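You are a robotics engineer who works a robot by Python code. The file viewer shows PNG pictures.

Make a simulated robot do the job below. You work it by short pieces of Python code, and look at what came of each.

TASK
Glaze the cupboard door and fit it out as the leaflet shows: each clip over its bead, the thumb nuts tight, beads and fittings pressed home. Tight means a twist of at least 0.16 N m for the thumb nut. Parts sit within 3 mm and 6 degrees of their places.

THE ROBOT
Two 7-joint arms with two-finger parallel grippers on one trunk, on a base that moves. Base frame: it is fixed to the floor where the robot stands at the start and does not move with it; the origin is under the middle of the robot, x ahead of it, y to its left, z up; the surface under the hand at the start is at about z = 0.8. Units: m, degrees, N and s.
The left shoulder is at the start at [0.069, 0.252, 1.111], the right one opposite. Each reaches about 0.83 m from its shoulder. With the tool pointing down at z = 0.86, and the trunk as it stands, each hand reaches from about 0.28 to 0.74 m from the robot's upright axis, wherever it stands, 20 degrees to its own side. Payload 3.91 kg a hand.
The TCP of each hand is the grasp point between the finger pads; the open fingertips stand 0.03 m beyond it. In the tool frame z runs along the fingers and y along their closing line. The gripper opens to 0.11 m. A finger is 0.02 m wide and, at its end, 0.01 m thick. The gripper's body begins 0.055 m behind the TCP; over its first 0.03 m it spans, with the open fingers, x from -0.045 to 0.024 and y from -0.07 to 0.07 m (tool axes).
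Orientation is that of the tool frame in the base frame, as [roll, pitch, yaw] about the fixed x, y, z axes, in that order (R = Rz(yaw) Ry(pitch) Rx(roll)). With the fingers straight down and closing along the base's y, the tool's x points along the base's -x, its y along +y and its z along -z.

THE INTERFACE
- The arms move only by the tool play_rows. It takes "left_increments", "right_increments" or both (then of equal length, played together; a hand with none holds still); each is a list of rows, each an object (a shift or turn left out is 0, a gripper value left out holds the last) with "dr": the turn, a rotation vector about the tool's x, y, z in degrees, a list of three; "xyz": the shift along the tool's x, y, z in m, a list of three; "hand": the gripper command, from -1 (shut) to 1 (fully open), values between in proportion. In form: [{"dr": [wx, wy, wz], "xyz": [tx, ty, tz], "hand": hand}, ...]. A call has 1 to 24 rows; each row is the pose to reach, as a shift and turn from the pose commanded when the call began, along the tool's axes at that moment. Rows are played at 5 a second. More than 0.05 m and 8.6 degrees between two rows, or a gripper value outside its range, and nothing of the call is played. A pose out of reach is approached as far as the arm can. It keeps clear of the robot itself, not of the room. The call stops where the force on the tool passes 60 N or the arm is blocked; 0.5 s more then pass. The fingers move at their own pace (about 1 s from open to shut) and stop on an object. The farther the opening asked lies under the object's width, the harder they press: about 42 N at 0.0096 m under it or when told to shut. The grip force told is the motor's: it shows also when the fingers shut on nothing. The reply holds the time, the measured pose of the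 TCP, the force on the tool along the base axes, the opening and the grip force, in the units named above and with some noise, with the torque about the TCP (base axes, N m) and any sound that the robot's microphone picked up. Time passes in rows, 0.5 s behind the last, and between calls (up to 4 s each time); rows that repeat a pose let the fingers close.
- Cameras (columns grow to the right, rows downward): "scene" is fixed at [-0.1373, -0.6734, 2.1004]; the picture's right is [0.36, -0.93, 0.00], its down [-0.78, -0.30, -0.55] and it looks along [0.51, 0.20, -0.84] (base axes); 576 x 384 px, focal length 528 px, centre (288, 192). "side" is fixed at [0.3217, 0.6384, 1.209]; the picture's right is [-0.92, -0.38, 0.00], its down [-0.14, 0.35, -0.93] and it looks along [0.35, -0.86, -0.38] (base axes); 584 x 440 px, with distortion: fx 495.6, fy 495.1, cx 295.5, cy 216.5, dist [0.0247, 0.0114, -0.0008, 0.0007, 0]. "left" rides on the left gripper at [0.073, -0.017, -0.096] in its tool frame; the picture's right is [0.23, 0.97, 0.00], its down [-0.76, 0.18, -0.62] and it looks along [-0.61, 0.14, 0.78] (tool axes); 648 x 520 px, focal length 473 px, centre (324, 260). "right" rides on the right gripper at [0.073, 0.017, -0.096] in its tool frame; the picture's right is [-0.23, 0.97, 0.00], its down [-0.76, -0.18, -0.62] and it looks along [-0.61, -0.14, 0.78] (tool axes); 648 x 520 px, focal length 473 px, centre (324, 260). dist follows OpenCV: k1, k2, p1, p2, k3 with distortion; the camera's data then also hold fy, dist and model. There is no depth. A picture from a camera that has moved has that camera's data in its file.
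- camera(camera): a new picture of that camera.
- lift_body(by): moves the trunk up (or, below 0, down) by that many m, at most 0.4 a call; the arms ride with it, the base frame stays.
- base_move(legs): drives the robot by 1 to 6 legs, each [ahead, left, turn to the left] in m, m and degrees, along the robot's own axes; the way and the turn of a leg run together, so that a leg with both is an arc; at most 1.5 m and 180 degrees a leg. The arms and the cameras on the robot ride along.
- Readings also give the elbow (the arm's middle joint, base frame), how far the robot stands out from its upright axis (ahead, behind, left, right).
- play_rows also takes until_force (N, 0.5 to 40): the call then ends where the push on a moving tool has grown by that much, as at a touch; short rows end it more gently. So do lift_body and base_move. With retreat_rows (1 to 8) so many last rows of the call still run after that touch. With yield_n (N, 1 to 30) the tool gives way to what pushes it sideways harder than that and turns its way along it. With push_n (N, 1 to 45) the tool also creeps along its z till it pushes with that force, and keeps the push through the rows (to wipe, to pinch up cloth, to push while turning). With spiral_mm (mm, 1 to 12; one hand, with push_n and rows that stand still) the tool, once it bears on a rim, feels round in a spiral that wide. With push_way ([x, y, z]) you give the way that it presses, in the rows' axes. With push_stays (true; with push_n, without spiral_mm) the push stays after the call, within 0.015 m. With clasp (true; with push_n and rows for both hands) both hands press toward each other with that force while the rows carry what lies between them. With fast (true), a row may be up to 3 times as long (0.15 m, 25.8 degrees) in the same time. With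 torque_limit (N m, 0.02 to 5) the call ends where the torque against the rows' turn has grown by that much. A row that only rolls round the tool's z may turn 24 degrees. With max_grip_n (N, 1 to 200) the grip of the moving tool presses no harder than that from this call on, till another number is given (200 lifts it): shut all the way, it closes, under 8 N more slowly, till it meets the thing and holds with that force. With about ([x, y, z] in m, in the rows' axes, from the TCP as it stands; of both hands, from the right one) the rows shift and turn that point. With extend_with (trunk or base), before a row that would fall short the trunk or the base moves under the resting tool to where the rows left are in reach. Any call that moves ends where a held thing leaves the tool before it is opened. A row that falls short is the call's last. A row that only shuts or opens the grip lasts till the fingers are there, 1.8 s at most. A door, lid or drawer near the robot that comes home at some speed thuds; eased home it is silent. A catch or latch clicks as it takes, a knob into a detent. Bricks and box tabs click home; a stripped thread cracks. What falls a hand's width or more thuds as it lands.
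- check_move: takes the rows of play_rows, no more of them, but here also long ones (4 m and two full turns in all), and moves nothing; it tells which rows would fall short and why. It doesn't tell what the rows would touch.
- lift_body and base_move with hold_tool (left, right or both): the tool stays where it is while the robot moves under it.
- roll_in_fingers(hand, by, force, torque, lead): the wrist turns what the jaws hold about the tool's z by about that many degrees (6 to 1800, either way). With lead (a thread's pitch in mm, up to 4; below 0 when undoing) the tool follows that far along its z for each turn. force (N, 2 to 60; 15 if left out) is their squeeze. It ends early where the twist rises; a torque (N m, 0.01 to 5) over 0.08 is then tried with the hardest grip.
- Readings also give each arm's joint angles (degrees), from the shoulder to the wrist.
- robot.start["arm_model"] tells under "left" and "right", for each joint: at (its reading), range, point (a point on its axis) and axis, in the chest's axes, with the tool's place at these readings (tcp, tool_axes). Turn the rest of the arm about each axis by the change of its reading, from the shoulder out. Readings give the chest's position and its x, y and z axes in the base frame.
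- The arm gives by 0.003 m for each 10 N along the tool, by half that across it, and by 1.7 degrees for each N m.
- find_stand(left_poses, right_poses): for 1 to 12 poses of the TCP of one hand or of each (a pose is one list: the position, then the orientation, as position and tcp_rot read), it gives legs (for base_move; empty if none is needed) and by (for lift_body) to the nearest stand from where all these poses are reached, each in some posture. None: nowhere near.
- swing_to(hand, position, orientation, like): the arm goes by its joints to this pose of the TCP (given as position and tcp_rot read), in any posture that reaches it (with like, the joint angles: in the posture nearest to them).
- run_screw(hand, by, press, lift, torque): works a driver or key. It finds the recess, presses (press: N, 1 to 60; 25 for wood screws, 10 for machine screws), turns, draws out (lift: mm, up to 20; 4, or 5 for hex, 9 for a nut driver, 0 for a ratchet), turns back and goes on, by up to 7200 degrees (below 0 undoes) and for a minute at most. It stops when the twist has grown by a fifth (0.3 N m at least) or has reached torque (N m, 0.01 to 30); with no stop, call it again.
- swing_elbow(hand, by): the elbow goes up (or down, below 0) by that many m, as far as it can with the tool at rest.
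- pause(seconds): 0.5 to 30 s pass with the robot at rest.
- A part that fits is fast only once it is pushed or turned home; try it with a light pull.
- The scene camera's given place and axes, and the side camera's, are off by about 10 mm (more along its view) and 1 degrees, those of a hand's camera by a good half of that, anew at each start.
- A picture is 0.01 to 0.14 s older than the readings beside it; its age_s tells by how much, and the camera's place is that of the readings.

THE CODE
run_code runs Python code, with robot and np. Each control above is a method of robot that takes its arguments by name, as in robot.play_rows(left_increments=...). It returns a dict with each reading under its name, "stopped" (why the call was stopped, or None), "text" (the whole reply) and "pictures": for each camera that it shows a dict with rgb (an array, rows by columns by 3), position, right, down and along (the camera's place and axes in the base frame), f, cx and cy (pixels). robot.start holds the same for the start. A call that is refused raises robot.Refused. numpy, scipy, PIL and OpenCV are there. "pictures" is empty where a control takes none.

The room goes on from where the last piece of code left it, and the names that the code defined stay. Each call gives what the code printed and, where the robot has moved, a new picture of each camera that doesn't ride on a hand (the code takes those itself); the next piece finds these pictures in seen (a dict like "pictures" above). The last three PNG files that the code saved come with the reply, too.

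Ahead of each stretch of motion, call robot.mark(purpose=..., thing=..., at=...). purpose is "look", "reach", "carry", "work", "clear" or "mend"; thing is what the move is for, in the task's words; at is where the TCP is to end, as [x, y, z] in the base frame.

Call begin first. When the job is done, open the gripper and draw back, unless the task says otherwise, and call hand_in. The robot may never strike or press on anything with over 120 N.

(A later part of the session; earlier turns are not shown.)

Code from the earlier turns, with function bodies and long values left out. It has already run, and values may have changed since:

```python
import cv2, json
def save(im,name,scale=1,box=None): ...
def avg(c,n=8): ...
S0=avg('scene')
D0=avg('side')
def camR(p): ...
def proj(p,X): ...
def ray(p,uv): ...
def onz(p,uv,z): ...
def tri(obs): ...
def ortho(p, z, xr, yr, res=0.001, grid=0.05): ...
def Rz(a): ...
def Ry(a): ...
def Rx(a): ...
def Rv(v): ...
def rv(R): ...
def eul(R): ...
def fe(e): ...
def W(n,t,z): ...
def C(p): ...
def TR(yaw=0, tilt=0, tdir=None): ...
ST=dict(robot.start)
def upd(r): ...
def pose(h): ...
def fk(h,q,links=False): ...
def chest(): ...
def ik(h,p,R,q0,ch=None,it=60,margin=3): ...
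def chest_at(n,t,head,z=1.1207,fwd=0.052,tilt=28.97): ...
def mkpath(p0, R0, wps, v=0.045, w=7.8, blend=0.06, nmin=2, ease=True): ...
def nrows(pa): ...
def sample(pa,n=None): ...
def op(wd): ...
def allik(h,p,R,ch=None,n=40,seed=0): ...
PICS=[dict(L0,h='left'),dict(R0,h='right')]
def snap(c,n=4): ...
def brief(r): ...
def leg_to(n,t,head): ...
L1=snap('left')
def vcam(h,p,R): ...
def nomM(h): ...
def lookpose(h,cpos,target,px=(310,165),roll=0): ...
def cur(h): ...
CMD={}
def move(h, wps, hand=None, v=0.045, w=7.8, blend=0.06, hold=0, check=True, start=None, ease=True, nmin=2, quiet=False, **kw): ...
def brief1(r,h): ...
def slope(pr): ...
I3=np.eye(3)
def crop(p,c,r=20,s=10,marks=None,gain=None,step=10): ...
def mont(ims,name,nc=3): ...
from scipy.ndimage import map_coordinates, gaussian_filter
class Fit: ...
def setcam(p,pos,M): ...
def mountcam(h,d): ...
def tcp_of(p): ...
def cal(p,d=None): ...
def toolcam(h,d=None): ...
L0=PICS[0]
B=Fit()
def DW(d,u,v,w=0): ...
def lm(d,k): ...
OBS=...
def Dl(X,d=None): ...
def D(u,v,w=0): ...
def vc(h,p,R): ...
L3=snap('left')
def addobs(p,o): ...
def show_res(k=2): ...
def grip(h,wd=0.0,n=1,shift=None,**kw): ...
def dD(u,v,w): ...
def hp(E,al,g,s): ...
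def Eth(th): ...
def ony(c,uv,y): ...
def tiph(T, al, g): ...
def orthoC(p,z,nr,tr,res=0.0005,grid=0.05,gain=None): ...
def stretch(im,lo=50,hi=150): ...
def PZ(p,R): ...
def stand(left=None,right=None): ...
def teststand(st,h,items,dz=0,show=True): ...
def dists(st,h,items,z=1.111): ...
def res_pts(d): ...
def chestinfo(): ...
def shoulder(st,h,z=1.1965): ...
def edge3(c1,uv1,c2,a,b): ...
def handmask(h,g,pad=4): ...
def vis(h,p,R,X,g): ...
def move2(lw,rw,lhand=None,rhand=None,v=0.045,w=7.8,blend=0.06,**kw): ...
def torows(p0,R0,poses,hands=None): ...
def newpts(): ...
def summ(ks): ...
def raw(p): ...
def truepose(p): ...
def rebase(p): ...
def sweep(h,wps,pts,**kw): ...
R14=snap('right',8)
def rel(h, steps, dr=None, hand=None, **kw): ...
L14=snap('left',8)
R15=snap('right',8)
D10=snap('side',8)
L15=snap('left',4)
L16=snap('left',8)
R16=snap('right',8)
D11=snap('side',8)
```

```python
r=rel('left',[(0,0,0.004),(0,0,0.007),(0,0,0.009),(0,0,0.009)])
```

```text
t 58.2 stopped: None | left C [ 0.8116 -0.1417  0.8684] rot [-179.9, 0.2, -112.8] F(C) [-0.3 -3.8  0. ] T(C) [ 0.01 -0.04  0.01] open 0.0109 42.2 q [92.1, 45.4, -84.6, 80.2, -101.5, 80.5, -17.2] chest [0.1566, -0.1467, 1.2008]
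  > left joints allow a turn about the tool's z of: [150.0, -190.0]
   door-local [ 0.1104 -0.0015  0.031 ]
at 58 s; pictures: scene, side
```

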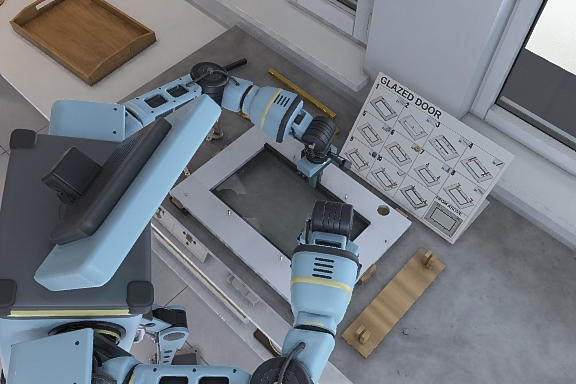

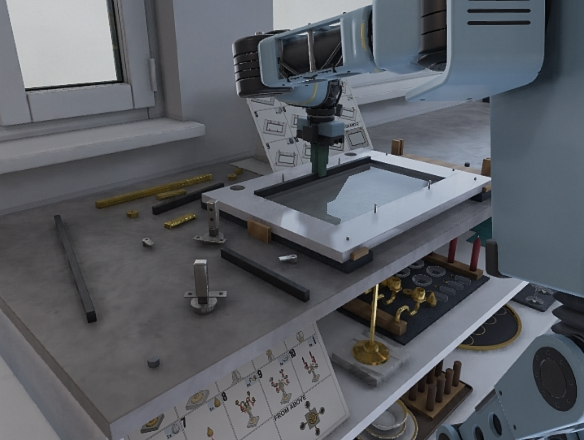

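```python
z0=ST['left_position'][2]
r=rel('left',[(0,0,0.002)]*3)
assert r['left_contact_force'][2]<-2 and r['left_position'][2]-z0<0.001
R17=snap('right',4)
p,R=pose('left');CMD['left']=(p+[0,0,0.002],R)
robot.mark(purpose='clear',thing='long bead',at=list(p+[0,0,0.06]))
r=grip('left',0.028,n=1,shift=[0,0,0.002])
a0=C((B.v['bA1']+B.v['bA2'])/2);yawA=-15.3
cA=a0+0.2005*np.array([np.cos(np.radians(yawA)),np.sin(np.radians(yawA)),0]);print(cA)
pg=W(cA[0],cA[1],0.8415);Rg=TR(180+yawA)
robot.mark(purpose='reach',thing='long bead',at=list(pg))
r=move('left',[(p+[0,0,0.07],R),(W(0.84,0.30,0.95),TR(150)),(pg+[0,0,0.06],Rg),(pg,Rg)],v=0.048,blend=0.04)
L17=snap('left',8);save(L17,'a.png',2)
```

```text
t 58.9 stopped: None | left C [ 0.8116 -0.1417  0.8684] rot [-179.9, 0.2, -112.8] F(C) [-1.6 -5.5 -3.9] T(C) [-0.   -0.02  0.05] open 0.0109 41.9 q [92.0, 45.4, -84.6, 80.3, -101.5, 80.5, -17.2] chest [0.1565, -0.1469, 1.2009]
  > left joints allow a turn about the tool's z of: [150.0, -190.0]
   door-local [ 0.1104 -0.0015  0.031 ]
t 59.6 stopped: None | left C [ 0.8134 -0.139   0.868 ] rot [-179.9, 0.2, -112.7] F(C) [-0.   0.1  1.9] T(C) [-0.   -0.02  0.  ] open 0.0279 0.2 q [91.9, 45.6, -84.5, 80.2, -101.5, 80.4, -17.4] chest [0.1566, -0.1462, 1.2011]
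  > left joints allow a turn about the tool's z of: [150.0, -190.0]
[0.8523 0.4445 0.816 ]
t 63.3 stopped: None | left C [0.8547 0.4424 0.8404] rot [179.9, 0.3, -38.1] F(C) [-0.5 -1.1  0.1] T(C) [ 0.   -0.06  0.03] open 0.0279 0.0 q [78.6, 88.8, -100.7, 47.5, -58.8, 60.1, -27.7] chest [0.1572, -0.1443, 1.2023]
  > left joints allow a turn about the tool's z of: [140.0, -200.0]
at 63 s; pictures: scene, side, a.png
```

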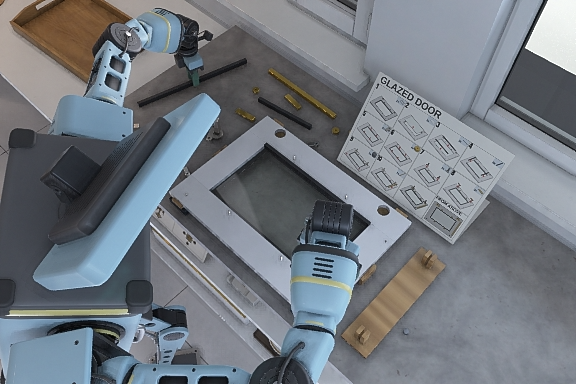

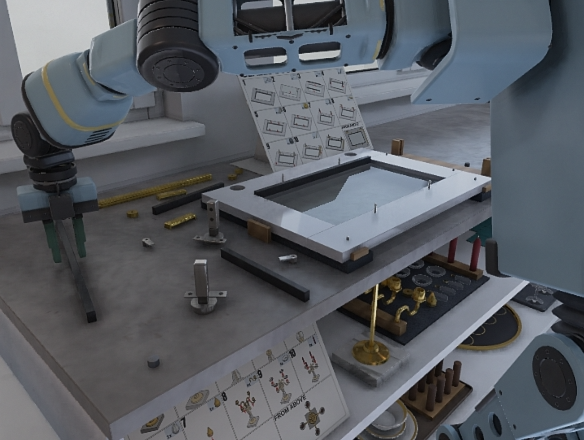

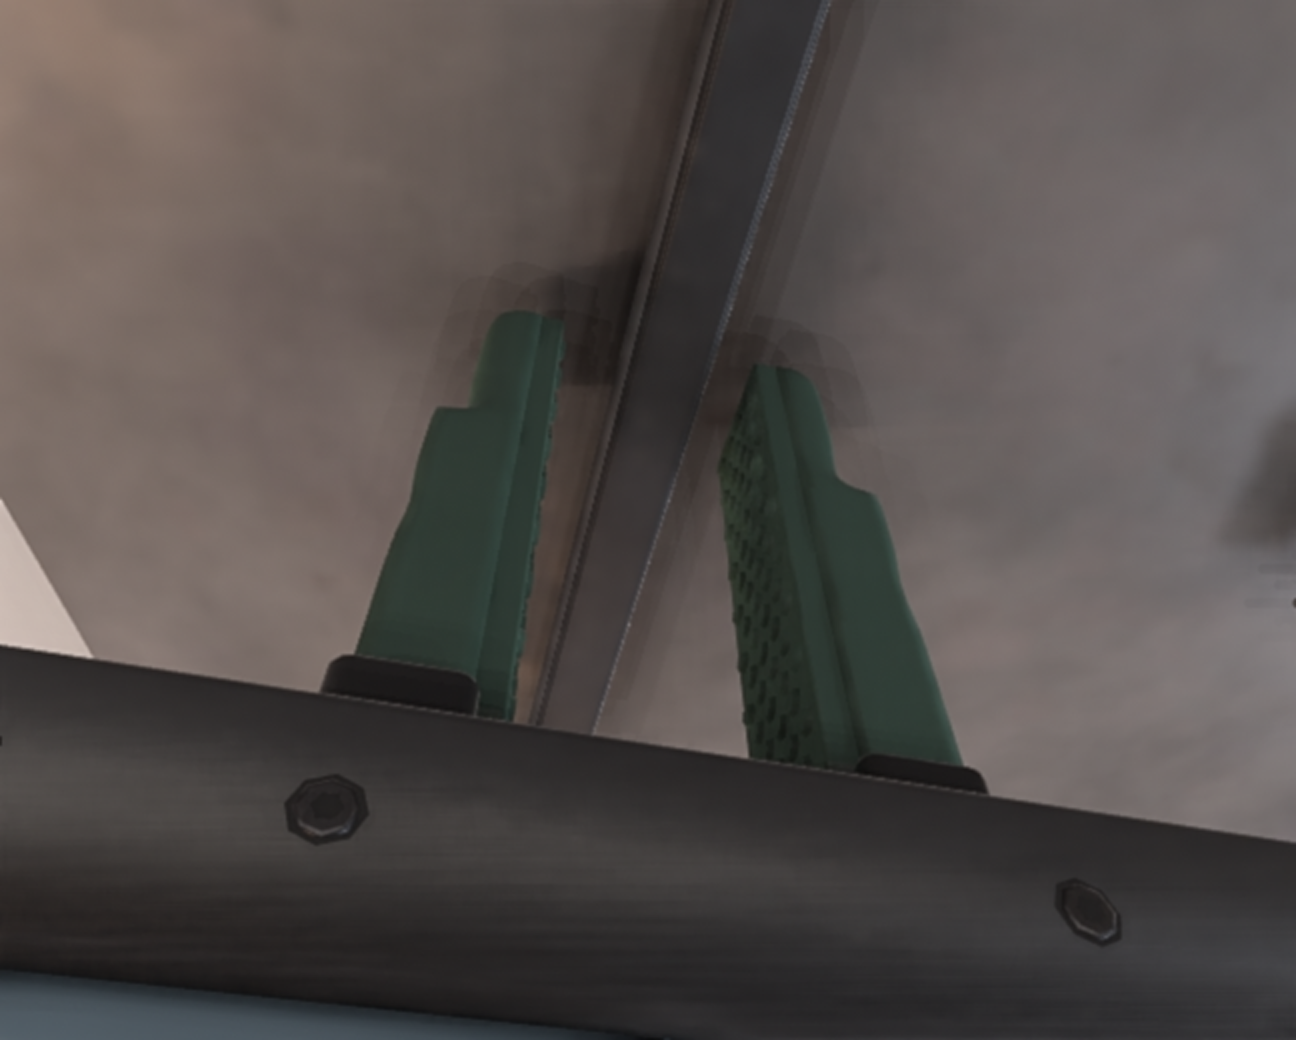

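```python
def beadoff(p,z=0.0235):
    g=gaussian_filter(p['rgb'].astype(float).mean(2),0.8);tc=toolcam(p['h']);out=[]
    for x in(0.05,0.035,-0.045,-0.06):
        ys=np.arange(-0.011,0.011,0.0001);prof=0
        for dx in np.linspace(-0.004,0.004,9):
            uv=proj(tc,np.stack([np.full_like(ys,x+dx),ys,np.full_like(ys,z)],-1));prof=prof+map_coordinates(g,[uv[:,1]-0.5,uv[:,0]-0.5],order=1)/9
        out.append(prof)
    return ys,out
print([onz(toolcam('left'),uv,0.0235).round(4).tolist() for uv in[(362,0),(414.5,0),(269,362),(297,366)]])
print(C(cur('left')[0]),C(pose('left')[0]))
for p,o in OBS:
    if p['h'] in('left','right'):
        t=truepose(p);a=p['tcp'];b=tcp_of(p)
        print(p['h'],p['i'],len(o),'true-read',(C(t[0]-a[0])*1000).round(1),C(rv(t[1]@a[1].T)).round(2),' cam-read',(C(b[0]-a[0])*1000).round(1),C(rv(b[1]@a[1].T)).round(2))
```

```text
[[0.0567, -0.0045, 0.0235], [0.0596, 0.0071, 0.0235], [-0.0744, -0.0038, 0.0235], [-0.0742, 0.0075, 0.0235]]
[0.8546 0.4443 0.8395] [0.8547 0.4424 0.8404]
left 2 7 true-read [-0.2  0.7  0.7] [ 0.06 -0.1   0.01]  cam-read [-0.   1.6  0.2] [-0.01 -0.13  0.08]
right 1 6 true-read [ 0.5 -0.1  0.5] [-0.02 -0.03  0.15]  cam-read [ 0.8 -0.3  0.4] [-0.11 -0.05  0.16]
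right 3 5 true-read [0.2 0.2 0.7] [-0.03 -0.02 -0.06]  cam-read [-0.7 -3.1  0.9] [ 0.01  0.14 -0.12]
left 0 4 true-read [ 0.7 -0.6  0.7] [-0.03 -0.12 -0.02]  cam-read [0.4 0.3 1.2] [-0.22 -0.1  -0.1 ]
left 5 5 true-read [0.1 0.2 0.2] [-0.02 -0.    0.05]  cam-read [-0.6  1.6 -1.2] [ 0.02 -0.19  0.08]
left 7 10 true-read [ 0.4  0.2 -0.1] [0.04 0.01 0.02]  cam-read [ 2.6  0.7 -2. ] [ 0.01 -0.01  0.04]
right 8 3 true-read [-0.5  0.8 -0.2] [0.1  0.05 0.  ]  cam-read [ 0.7 -0.2  0.1] [ 0.06  0.06 -0.04]
right 9 3 true-read [-0.3 -0.4 -0.2] [-0.01  0.02 -0.  ]  cam-read [-0.7 -1.3 -0.3] [ 0.    0.06 -0.13]
left 13 4 true-read [ 0.  -0.3  0.2] [-0.03  0.    0.06]  cam-read [ 1.4  0.8 -1.7] [0.08 0.07 0.03]
right 11 2 true-read [-0.4  0.1 -0.6] [ 0.05  0.05 -0.02]  cam-read [ 0.4  0.9 -2. ] [-0.02  0.06 -0.12]
left 15 1 true-read [-0.6 -0.2 -0.5] [-0.01  0.06 -0.02]  cam-read [-0.1 -0.4  0.6] [ 0.09 -0.02 -0.01]
left 17 4 true-read [-0.1 -0.1 -0.2] [-0.01  0.03  0.04]  cam-read [-0.1 -0.4  0.7] [ 0.09 -0.03 -0.01]
left 23 8 true-read [-0.1  0.5 -0.6] [0.01 0.05 0.06]  cam-read [-0.5  1.2 -0.9] [0.05 0.01 0.12]
left 26 5 true-read [ 0.8  0.6 -0.3] [ 0.03 -0.05 -0.05]  cam-read [ 1.   0.7 -1.5] [ 0.11 -0.11  0.07]
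right 27 5 true-read [-0.4 -0.2 -0.1] [-0.02 -0.01  0.02]  cam-read [ 0.  -1.5 -0.1] [-0.03 -0.06  0.04]
left 28 1 true-read [ 0.4 -1.   0. ] [-0.01 -0.    0.02]  cam-read [-0.9 -1.4  0. ] [ 0.04 -0.06 -0.02]
right 31 4 true-read [-0.4 -0.3 -0.2] [-0.02 -0.01  0.04]  cam-read [ 0.1 -1.5 -0. ] [-0.04 -0.07  0.03]
at 63 s; pictures: none, as the robot has not moved
```

```python
def best(h):
    a=pose(h);b=cur(h);return (a[0]+b[0])/2,Rv(rv(b[1]@a[1].T)/2)@a[1]
def snap(c,n=4):
    p=avg(c,n); p['h']=c; p['t']=ST['time']
    if c in('left','right'): p['tcp']=best(c); PICS.append(p); p['i']=len(PICS)-1
    return p
def track(p0,p1,uv,r=12,s=6):
    a=gaussian_filter(p0['rgb'].astype(np.float32).mean(2),0.7);b=gaussian_filter(p1['rgb'].astype(np.float32).mean(2),0.7)
    x,y=int(uv[0]),int(uv[1]);T=a[y-r:y+r+1,x-r:x+r+1];S=b[y-r-s:y+r+s+1,x-r-s:x+r+s+1]
    m=cv2.matchTemplate(S,T,cv2.TM_CCOEFF_NORMED);j,i=np.unravel_index(m.argmax(),m.shape)
    if 0<i<2*s and 0<j<2*s:
        return np.array([i-s+0.5*(m[j,i-1]-m[j,i+1])/(m[j,i-1]-2*m[j,i]+m[j,i+1]),j-s+0.5*(m[j-1,i]-m[j+1,i])/(m[j-1,i]-2*m[j,i]+m[j+1,i])]).round(2)
    return np.array([np.nan,np.nan])
print([track(R14,R17,uv) for uv in[(403,44),(391,331),(309,78),(88,141),(215,320)]])
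CMD['left']=best('left')
r=grip('left',0,n=3,shift=[0,0.0016,0])
assert 0.008<r['left_opening']<0.013
p,R=CMD['left'];dy=B.v['door'][2]
ph=D(-0.1065,-0.0024-0.0015,0.0495)
robot.mark(purpose='carry',thing='long bead',at=list(D(-0.111,0,0.031)))
wps=[(p+W(-0.01,0,0.11),R),(W(0.73,0.18,0.955),TR(125)),(ph+[0,0,0.05],TR(92+dy)),(ph,TR(90+dy))]
sweep('left',wps,[(0.2,0,0.04),(-0.2,0,0.04)],v=0.045,w=7.8,blend=0.04)
```

```text
[array([ 1.09, -0.43]), array([ 0.61, -0.47]), array([ 1.31, -0.38]), array([ 1.13, -0.29]), array([ 0.86, -0.35])]
t 64.0 stopped: None | left C [0.8544 0.4427 0.8412] rot [180.0, 0.3, -38.1] F(C) [ 0.4 -1.   0.8] T(C) [-0.03 -0.    0.01] open 0.0109 41.8 q [78.6, 89.1, -100.6, 48.2, -59.2, 59.9, -27.3] chest [0.1573, -0.1444, 1.2023]
  > left joints allow a turn about the tool's z of: [140.0, -200.0]
0.23 [[1.045, 0.389, 0.825], [0.659, 0.495, 0.827]]
0.62 [[1.041, 0.389, 0.867], [0.655, 0.495, 0.869]]
1.04 [[1.029, 0.367, 0.904], [0.647, 0.488, 0.906]]
1.2 [[1.005, 0.31, 0.91], [0.637, 0.468, 0.912]]
1.35 [[0.978, 0.252, 0.911], [0.629, 0.448, 0.912]]
1.5 [[0.95, 0.195, 0.912], [0.623, 0.426, 0.913]]
1.65 [[0.92, 0.14, 0.913], [0.619, 0.403, 0.914]]
1.8 [[0.889, 0.086, 0.914], [0.617, 0.379, 0.914]]
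1.95 [[0.856, 0.033, 0.914], [0.615, 0.352, 0.915]]
2.08 [[0.826, -0.015, 0.913], [0.612, 0.323, 0.913]]
2.2 [[0.797, -0.062, 0.911], [0.608, 0.29, 0.911]]
2.33 [[0.768, -0.108, 0.909], [0.604, 0.257, 0.909]]
2.45 [[0.739, -0.153, 0.907], [0.6, 0.223, 0.907]]
2.57 [[0.709, -0.196, 0.905], [0.597, 0.188, 0.905]]
2.69 [[0.679, -0.239, 0.903], [0.594, 0.152, 0.903]]
2.81 [[0.648, -0.281, 0.9], [0.592, 0.115, 0.9]]
2.94 [[0.618, -0.322, 0.896], [0.59, 0.077, 0.896]]
3.66 [[0.597, -0.344, 0.864], [0.593, 0.056, 0.864]]
4.0 [[0.594, -0.344, 0.847], [0.595, 0.056, 0.847]]
at 64 s; pictures: scene, side
```

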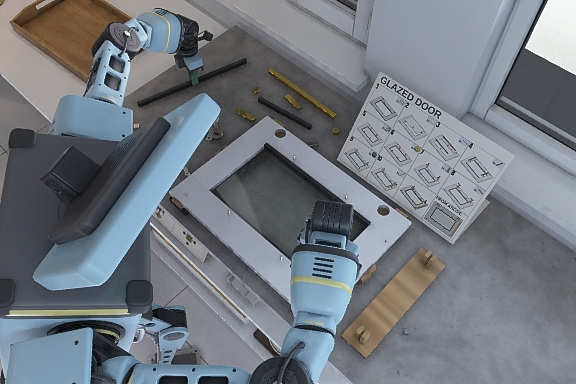

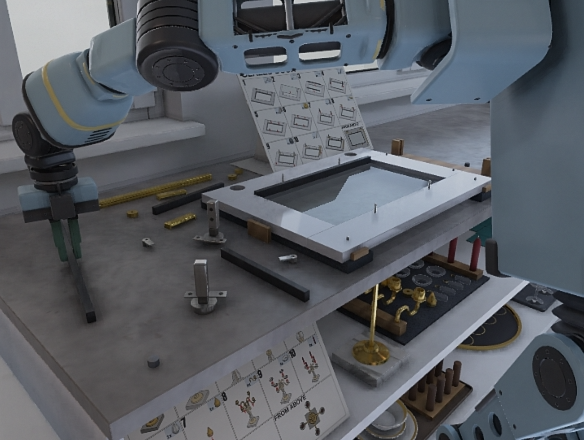

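```python
Rt=Rv(dD(-0.85,0,0))@TR(90+dy)
wps[-1]=(ph,Rt)
r=move('left',wps,v=0.045,w=7.8,blend=0.04)
L18=snap('left',8);R18=snap('right',8);D12=snap('side',8);S7=snap('scene',8)
p,R=L18['tcp'];print(Dl(p),rv(R@TR(90+dy).T))
bc=np.array([p+R@np.array([x,y,z]) for x in(0.2005-0.0024,-0.2005-0.0024) for y in(0.00575,-0.00575) for z in(0.0235,0.0405)]);print(Dl(bc).round(4))
addobs(R18,{k:tuple(np.array(uv)+track(R14,R18,uv)) for k,uv in{'FR':(316.7,349),'holeR':(390.8,331.5),'bufR':(88,141.7)}.items()});B.solve(res_pts)
allp=np.vstack([bc,lm(B.v,'iNR'),lm(B.v,'iNL')])
mont([crop(R18,(410,52),24,10,proj(cal(R18),allp),gain=0.6),crop(D12,(440,175),12,20,proj(cal(D12),allp),gain=0.6),crop(D12,(333,220),12,20,proj(cal(D12),allp),gain=0.6),crop(S7,(213,188),12,20,proj(cal(S7),allp),gain=0.6)],'a.png',2)
save(L18,'b.png',2)
```

```text
t 68.2 stopped: None | left C [ 0.5938 -0.138   0.8863] rot [-179.9, -1.4, -113.0] F(C) [-0.8  0.2  0.3] T(C) [ 0.01 -0.03  0.02] open 0.0109 42.0 q [86.1, 48.2, -85.1, 123.7, -111.1, 86.8, 22.6] chest [0.1573, -0.1442, 1.2024]
  > left joints allow a turn about the tool's z of: [200.0, -160.0]
[-0.1072  0.0022  0.0489] [-1.2717  0.4284 -0.1254]
[[-0.1133 -0.1963  0.03  ]
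 [-0.1133 -0.1967  0.013 ]
 [-0.1018 -0.1964  0.03  ]
 [-0.1018 -0.1968  0.013 ]
 [-0.1125  0.2046  0.0206]
 [-0.1124  0.2042  0.0036]
 [-0.101   0.2045  0.0206]
 [-0.1009  0.2041  0.0036]]
at 68 s; pictures: scene, side, a.png, b.png
```

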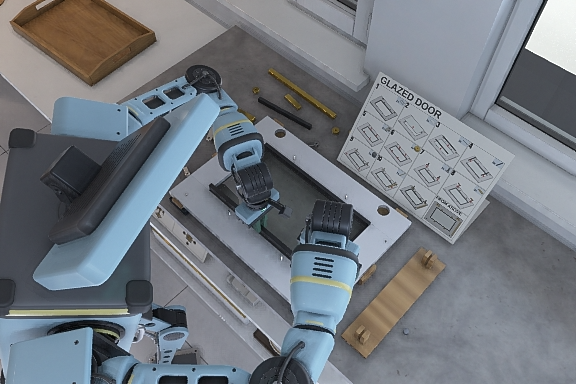

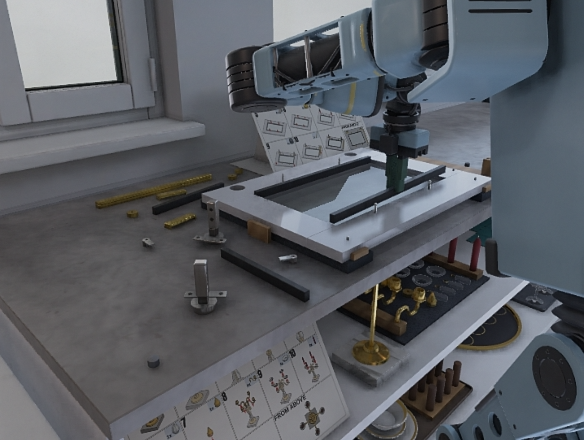

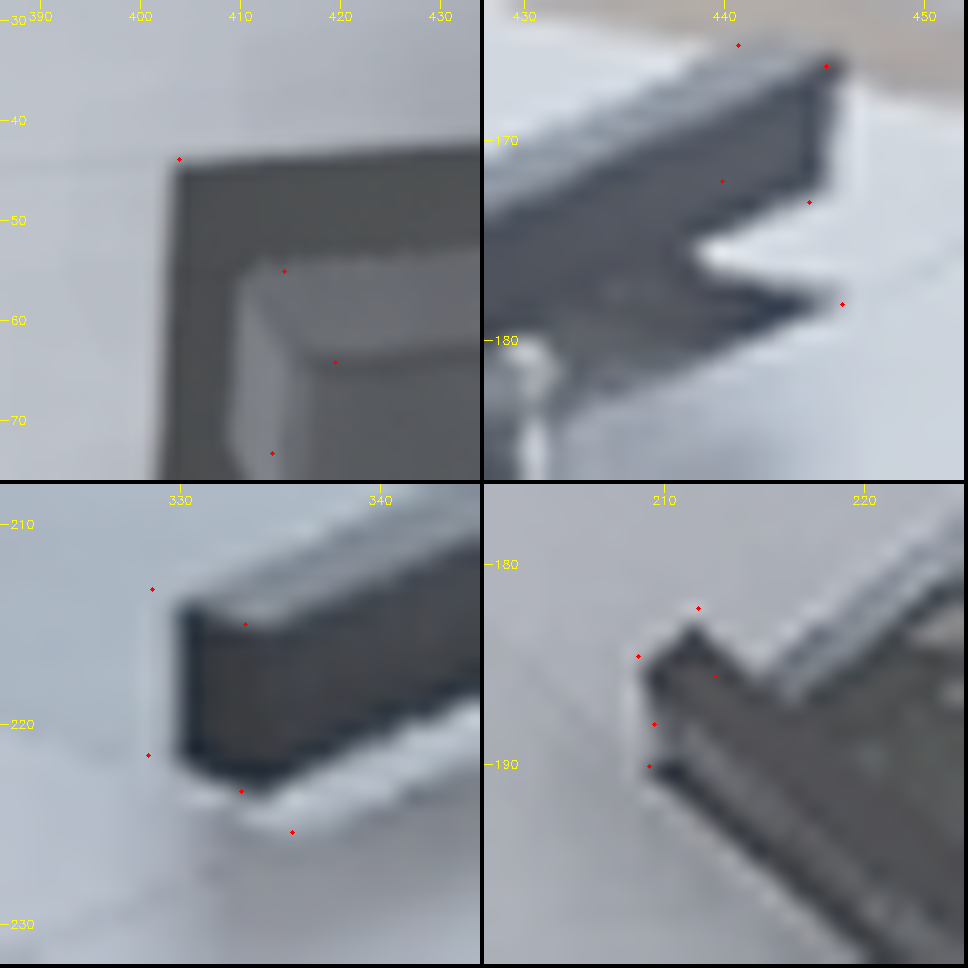

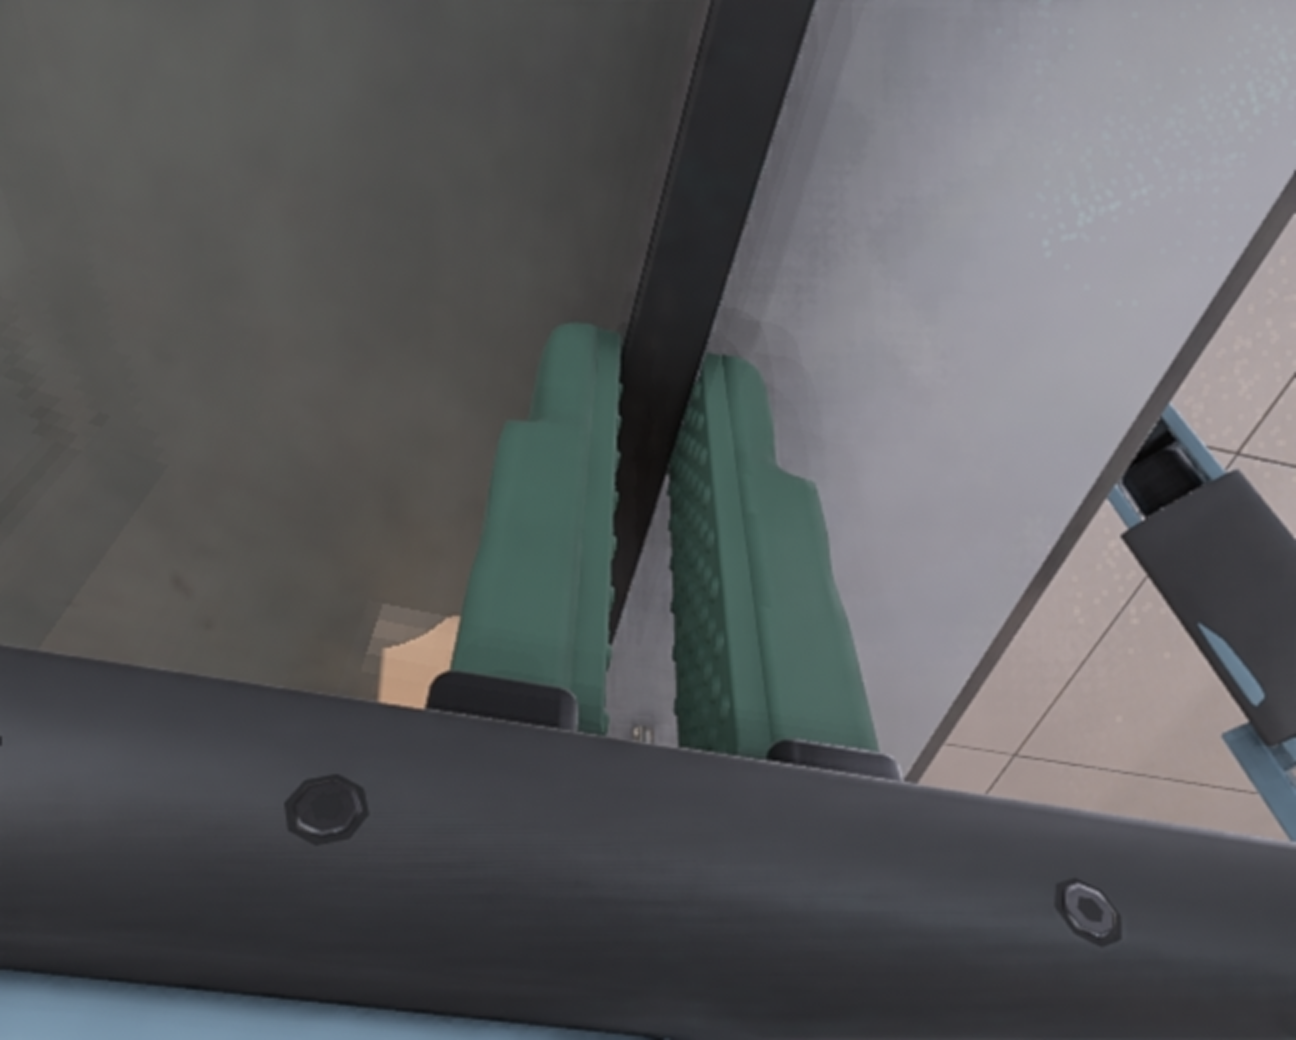

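```python
r=rel('left',[(0,-0.0015,-0.001),(0,-0.002,-0.003),(0,-0.002,-0.005),(0,-0.002,-0.007),(0,-0.002,-0.0085)]+[(0,-0.002+0.0013*i,-0.009) for i in range(0,8)],until_force=4)
L19=snap('left',4);R19=snap('right',8);D13=snap('side',8);S8=snap('scene',8)
print(Dl(L19['tcp'][0]),C(rv(L19['tcp'][1]@TR(90+dy).T)))
mont([crop(R19,(410,52),24,10,gain=0.6),crop(D13,(440,175),12,20,gain=0.6),crop(D13,(333,220),12,20,gain=0.6),crop(S8,(213,188),12,20,gain=0.6)],'a.png',2)
```

```text
t 71.0 stopped: stopped in row 11 (left hand): the force on the tool changed by as much as was asked; the commanded pose now lies on the row's line, as far along as the tool got | left C [ 0.5934 -0.14    0.8782] rot [-179.9, -1.2, -112.9] F(C) [-0.5 -1.3  0.7] T(C) [ 0.01 -0.01  0.06] open 0.0109 42.0 q [85.3, 47.7, -85.5, 122.8, -112.1, 86.1, 22.4] chest [0.1571, -0.1445, 1.2024]
  > left joints allow a turn about the tool's z of: [200.0, -160.0]
  > stopped in row 11 (left hand): the force on the tool changed by as much as was asked; the commanded pose now lies on the row's line, as far along as the tool got
   door-local [-0.1078  0.0001  0.0409]
[-0.108   0.      0.0414] [-1.1978 -0.0771 -0.0046]
at 71 s; pictures: scene, side, a.png
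```

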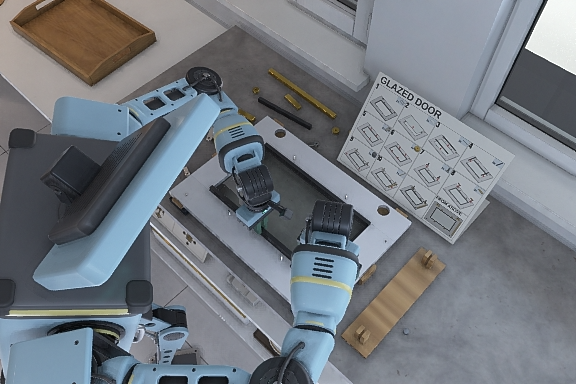

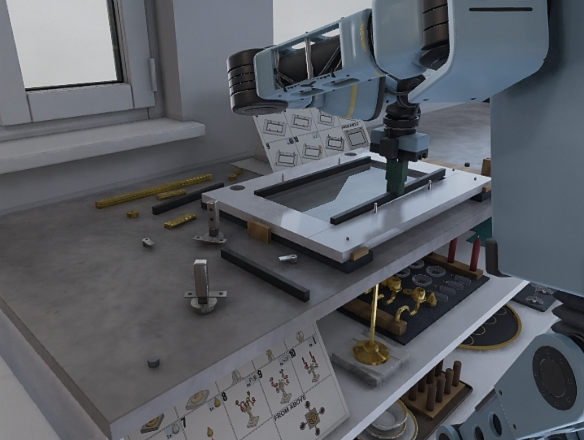

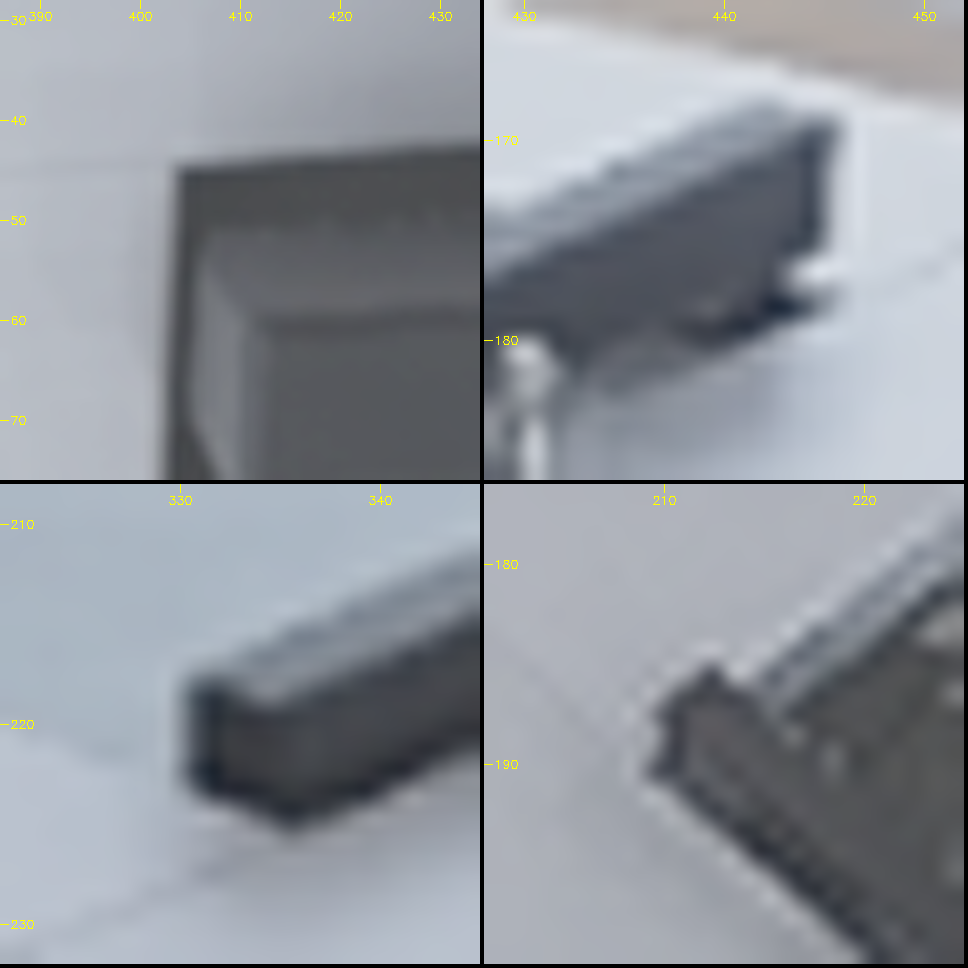

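```python
r=rel('left',[(0,0.0008,-0.001),(0,0.001,-0.0022),(0,0.001,-0.0034),(0,0.001,-0.0046),(0,0.0005,-0.006),(0,0,-0.0075),(0,0,-0.009),(0,0,-0.0105)],dr=(1.2,0,0),until_force=8)
R19=snap('right',8);D13=snap('side',8);S8=snap('scene',8)
mont([crop(R19,(410,52),24,10,gain=0.6),crop(D13,(440,175),12,20,gain=0.6),crop(D13,(333,220),12,20,gain=0.6),crop(S8,(213,188),12,20,gain=0.6)],'a.png',2)
```

```text
t 72.8 stopped: None | left C [ 0.5939 -0.1408  0.869 ] rot [-179.8, 0.1, -112.9] F(C) [-0.6 -6.1  0.7] T(C) [-0.06  0.01  0.03] open 0.0109 41.5 q [84.7, 46.6, -86.2, 121.3, -112.7, 86.6, 22.2] chest [0.1569, -0.1446, 1.2025]
  > left joints allow a turn about the tool's z of: [200.0, -160.0]
   door-local [-0.1074 -0.0007  0.0317]
at 73 s; pictures: scene, side, a.png
```

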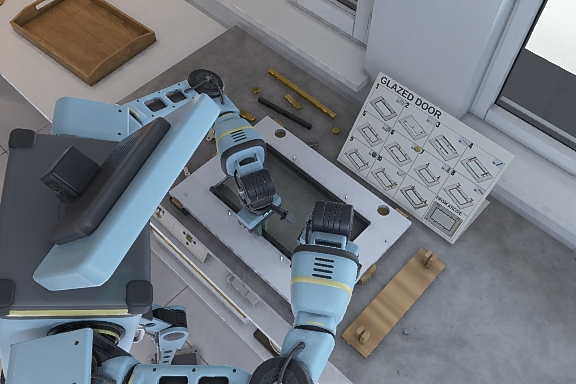

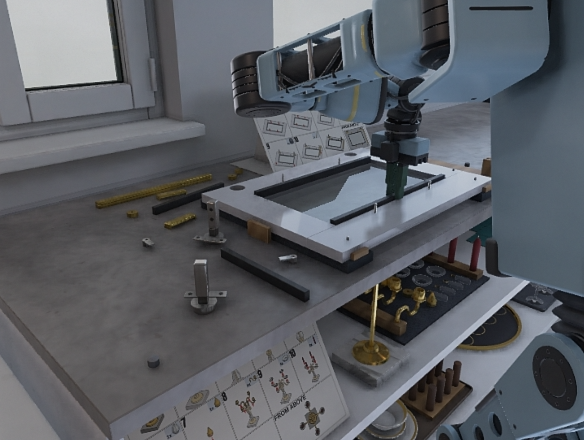

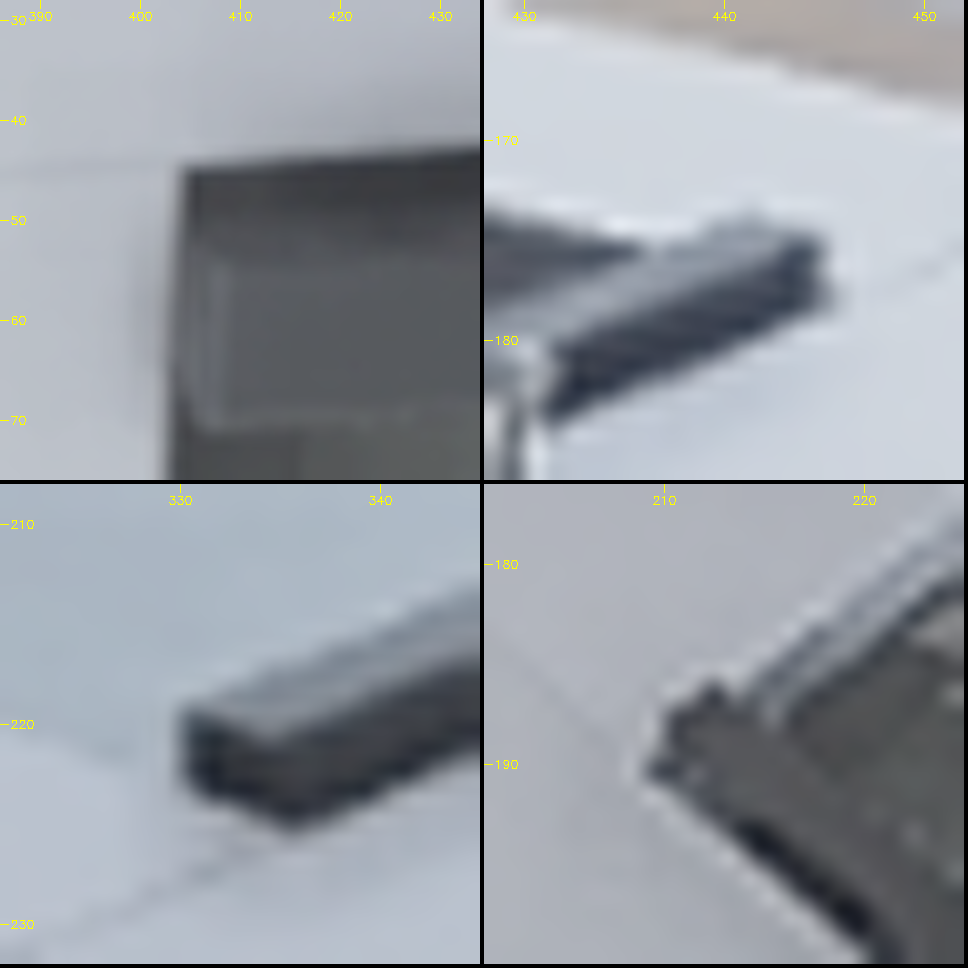

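```python
robot.mark(purpose='work',thing='long bead',at=list(D(-0.111,0,0.031)))
r=rel('left',[(-0.001,-0.0018,-0.0005),(-0.0022,-0.002,-0.001),(-0.0034,-0.002,-0.001),(-0.0045,-0.002,-0.001),(-0.005,-0.002,-0.004),(-0.005,-0.002,-0.008),(-0.005,-0.002,-0.009),(-0.005,-0.002,-0.009)])
z0=r['left_position'][2]
r=rel('left',[(0.001,0,0.005),(0.001,0,0.009),(0.001,0,0.0115),(0.001,0,0.0115)])
print(r['left_position'][2]-z0)
R19=snap('right',8);D13=snap('side',8);S8=snap('scene',8)
mont([crop(R19,(410,52),24,10,gain=0.6),crop(D13,(440,175),12,20,gain=0.6),crop(D13,(333,220),12,20,gain=0.6),crop(S8,(213,188),12,20,gain=0.6)],'a.png',2)
```

```text
t 74.5 stopped: None | left C [ 0.5901 -0.1422  0.8693] rot [-179.4, 0.2, -112.9] F(C) [ 5.7  4.7 27.1] T(C) [0.15 0.02 0.03] open 0.0109 41.7 q [84.5, 46.1, -86.2, 121.6, -113.2, 87.1, 23.0] chest [0.1561, -0.1435, 1.204]
  > left joints allow a turn about the tool's z of: [200.0, -170.0]
  > heard: snap
   door-local [-0.1111 -0.0022  0.032 ]
t 75.4 stopped: None | left C [ 0.5901 -0.1422  0.8693] rot [-179.4, 0.2, -112.9] F(C) [ 2.7 -0.9 -0.8] T(C) [-0.02 -0.19  0.07] open 0.0109 42.3 q [84.5, 46.2, -86.1, 122.0, -113.3, 87.2, 23.2] chest [0.1584, -0.1449, 1.2029]
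  > left joints allow a turn about the tool's z of: [200.0, -160.0]
   door-local [-0.1111 -0.0022  0.032 ]
0.0
at 75 s; pictures: scene, side, a.png
```

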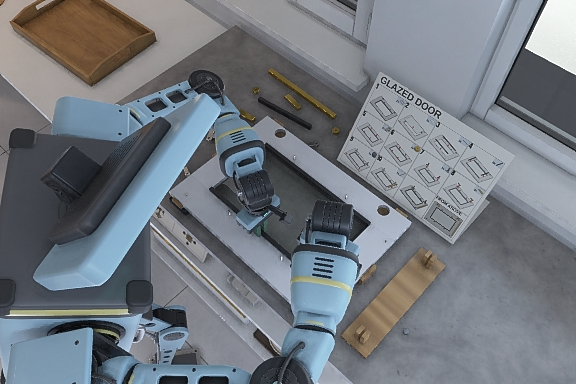

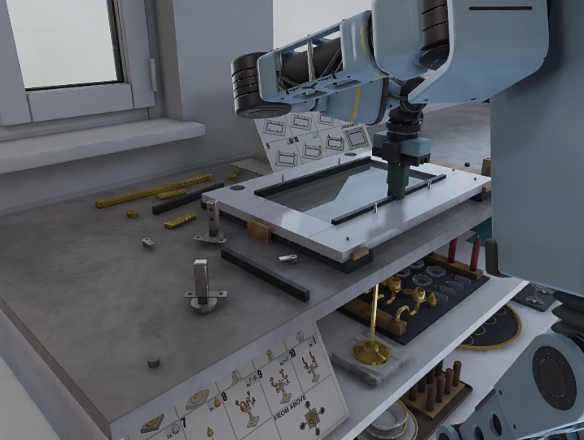

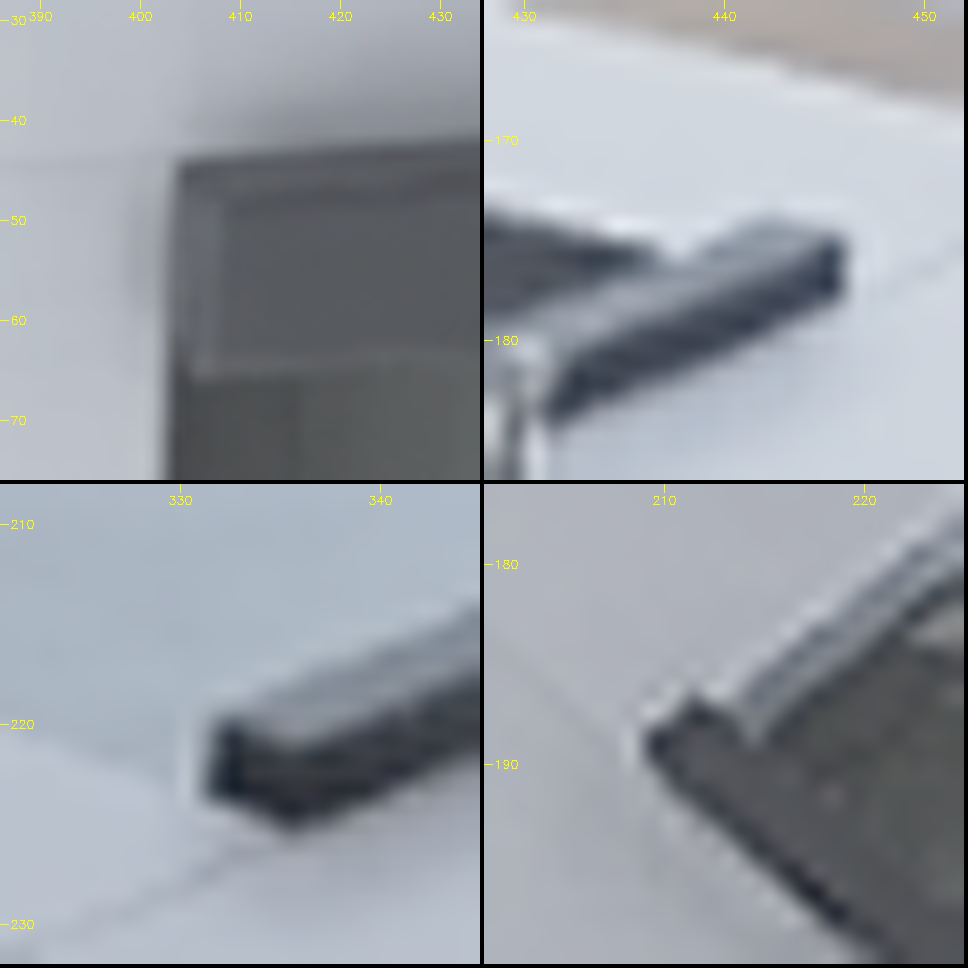

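```python
cL3,cL0,cD,cS,cL1=cal(L3),cal(L0),cal(D0),cal(S0),cal(L1)
zb=0.8165
print('S1 far',[C(onz(cL3,uv,zb)).round(4).tolist() for uv in[(476,145.3),(489,143.8)]],'near',[C(onz(cD,uv,zb)).round(4).tolist() for uv in[(304.7,292.7),(309.7,290)]],C(onz(cL3,(497,0),zb)))
print('hinge B top',C(tri([(cL3,(458.5,256.5)),(cD,(212,202)),(cL0,(170,338))])[0]),'hinge A top',C(tri([(cL0,(384.5,301)),(cD,(200.7,261.7)),(cS,(136.3,125.5))])[0]))
mont([crop(L0,(338,140),16,15,gain=0.6),crop(L0,(232,270),16,15,gain=0.6),crop(L3,(442,346),16,15,gain=0.6),crop(L1,(415,351),16,15,gain=0.6),crop(D0,(155,210),12,20,gain=0.6),crop(D0,(221,185),12,20,gain=0.6)],'a.png',3)
```

```text
S1 far [[0.6911, 0.2379, 0.8165], [0.6909, 0.2484, 0.8165]] near [[0.4842, 0.2493, 0.8165], [0.4843, 0.2383, 0.8165]] [0.5844 0.2426 0.8165]
hinge B top [0.7571 0.2147 0.8777] hinge A top [0.5736 0.3689 0.8792]
at 75 s; pictures: a.png
```

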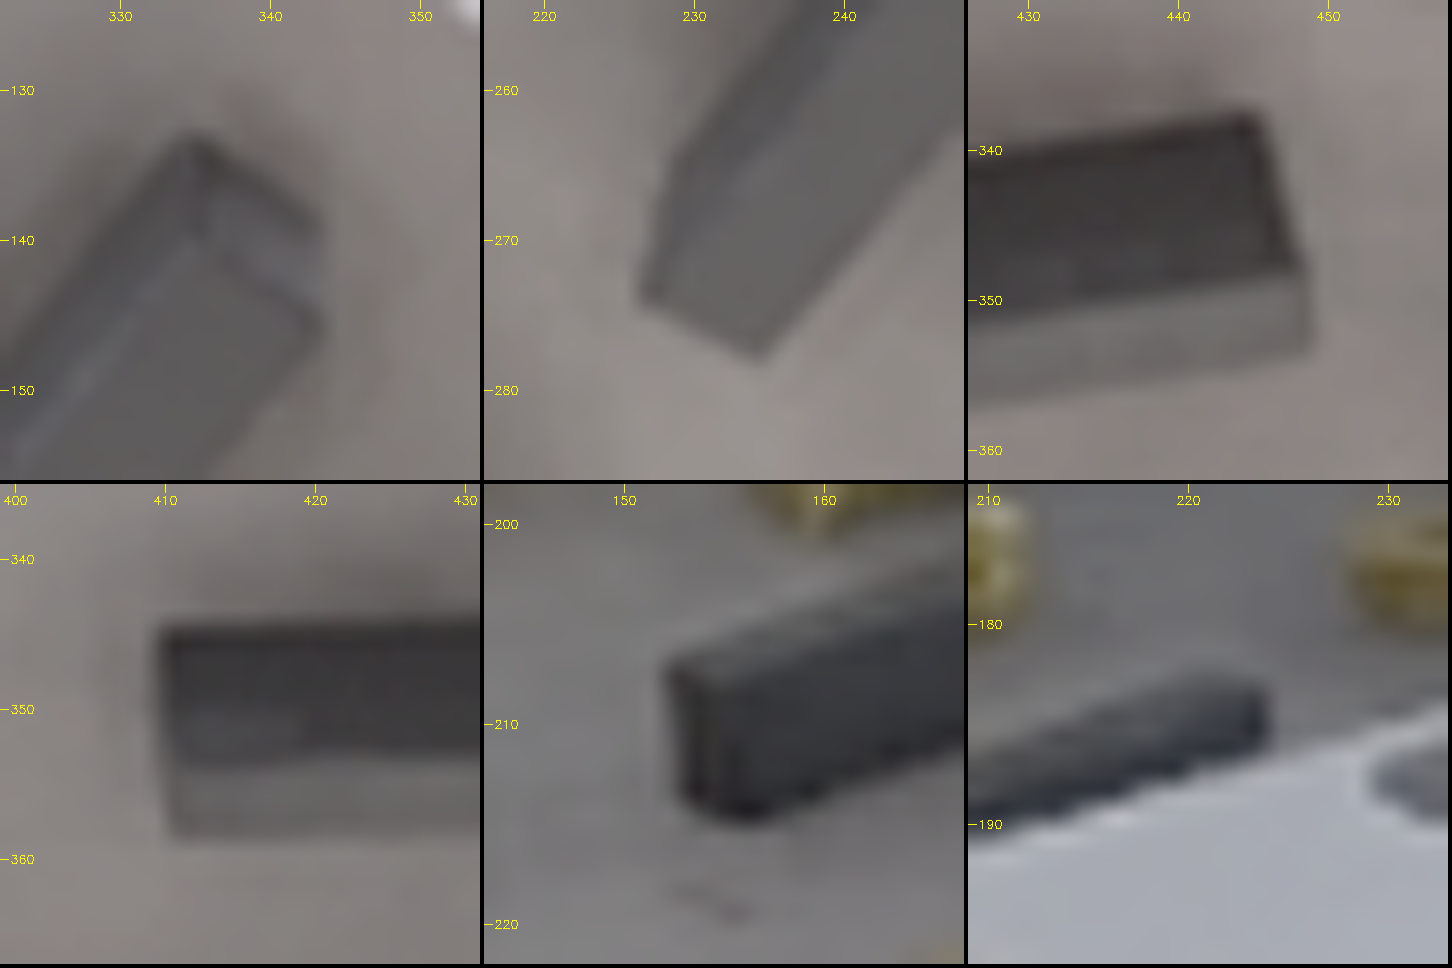

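```python
e1=(onz(cL3,(448.7,348.3),zb)+onz(cL3,(449.3,353.7),zb))/2;e2=(onz(cL1,(409.8,354),zb)+onz(cL1,(410.3,358.8),zb))/2
print(C(e1),C(e2),np.linalg.norm(e1-e2),C((e1+e2)/2));S2c=C((e1+e2)/2);S2yaw=np.degrees(np.arctan2(*(C(e1-e2)[[1,0]])));print(S2yaw)
z0=ST['left_position'][2]
r=rel('left',[(0,0,0.0015)]*2)
assert r['left_contact_force'][2]<-2 and r['left_position'][2]-z0<0.001
robot.mark(purpose='clear',thing='long bead',at=list(pose('left')[0]+[0,0,0.05]))
r=grip('left',0.028,n=1)
p,R=best('left');CMD['left']=(p,R)
pg=W(0.5877,0.2434,0.8405);Rg=TR(179.9)
robot.mark(purpose='reach',thing='short bead',at=list(pg))
wps=[(p+W(0.005,0,0.05),R),(W(0.665,0.06,0.925),TR(135)),(W(0.64,0.21,0.915),TR(172)),(pg+W(0.003,0,0.04),Rg),(pg,Rg)]
r=move('left',wps,v=0.045,blend=0.035)
L20=snap('left',8);save(L20,'a.png',2);print(C(L20['tcp'][0]),C(rv(L20['tcp'][1]@Rg.T)))
```

```text
[0.9498 0.2295 0.8165] [0.9775 0.0225 0.8165] 0.2088909549977739 [0.9637 0.126  0.8165]
97.61279370531868
t 75.9 stopped: None | left C [ 0.5901 -0.1422  0.8693] rot [-179.5, 0.2, -112.9] F(C) [ 2.5 -2.2 -5.6] T(C) [-0.1  -0.17  0.04] open 0.0109 41.4 q [84.5, 46.2, -86.1, 122.0, -113.3, 87.3, 23.3] chest [0.1587, -0.1451, 1.203]
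  > left joints allow a turn about the tool's z of: [200.0, -160.0]
   door-local [-0.1111 -0.0022  0.032 ]
t 76.9 stopped: None | left C [ 0.5896 -0.1425  0.8703] rot [-179.5, 0.2, -112.9] F(C) [ 0.3 -0.3 -0.7] T(C) [0.   0.02 0.05] open 0.0276 0.1 q [84.5, 46.2, -86.1, 121.9, -113.3, 87.2, 23.2] chest [0.1581, -0.1445, 1.2031]
  > left joints allow a turn about the tool's z of: [200.0, -160.0]
t 80.4 stopped: None | left C [0.5853 0.2448 0.8442] rot [180.0, 0.3, -22.7] F(C) [-0.1 -0.3 -0.2] T(C) [-0.01 -0.03  0.04] open 0.0276 0.2 q [76.8, 116.7, -107.8, 135.5, -117.7, 46.8, 65.0] chest [0.1566, -0.146, 1.2021]
  > left joints allow a turn about the tool's z of: [300.0, -130.0]
[0.5854 0.2441 0.8441] [-0.0057  0.2965  0.228 ]
at 80 s; pictures: scene, side, a.png
```

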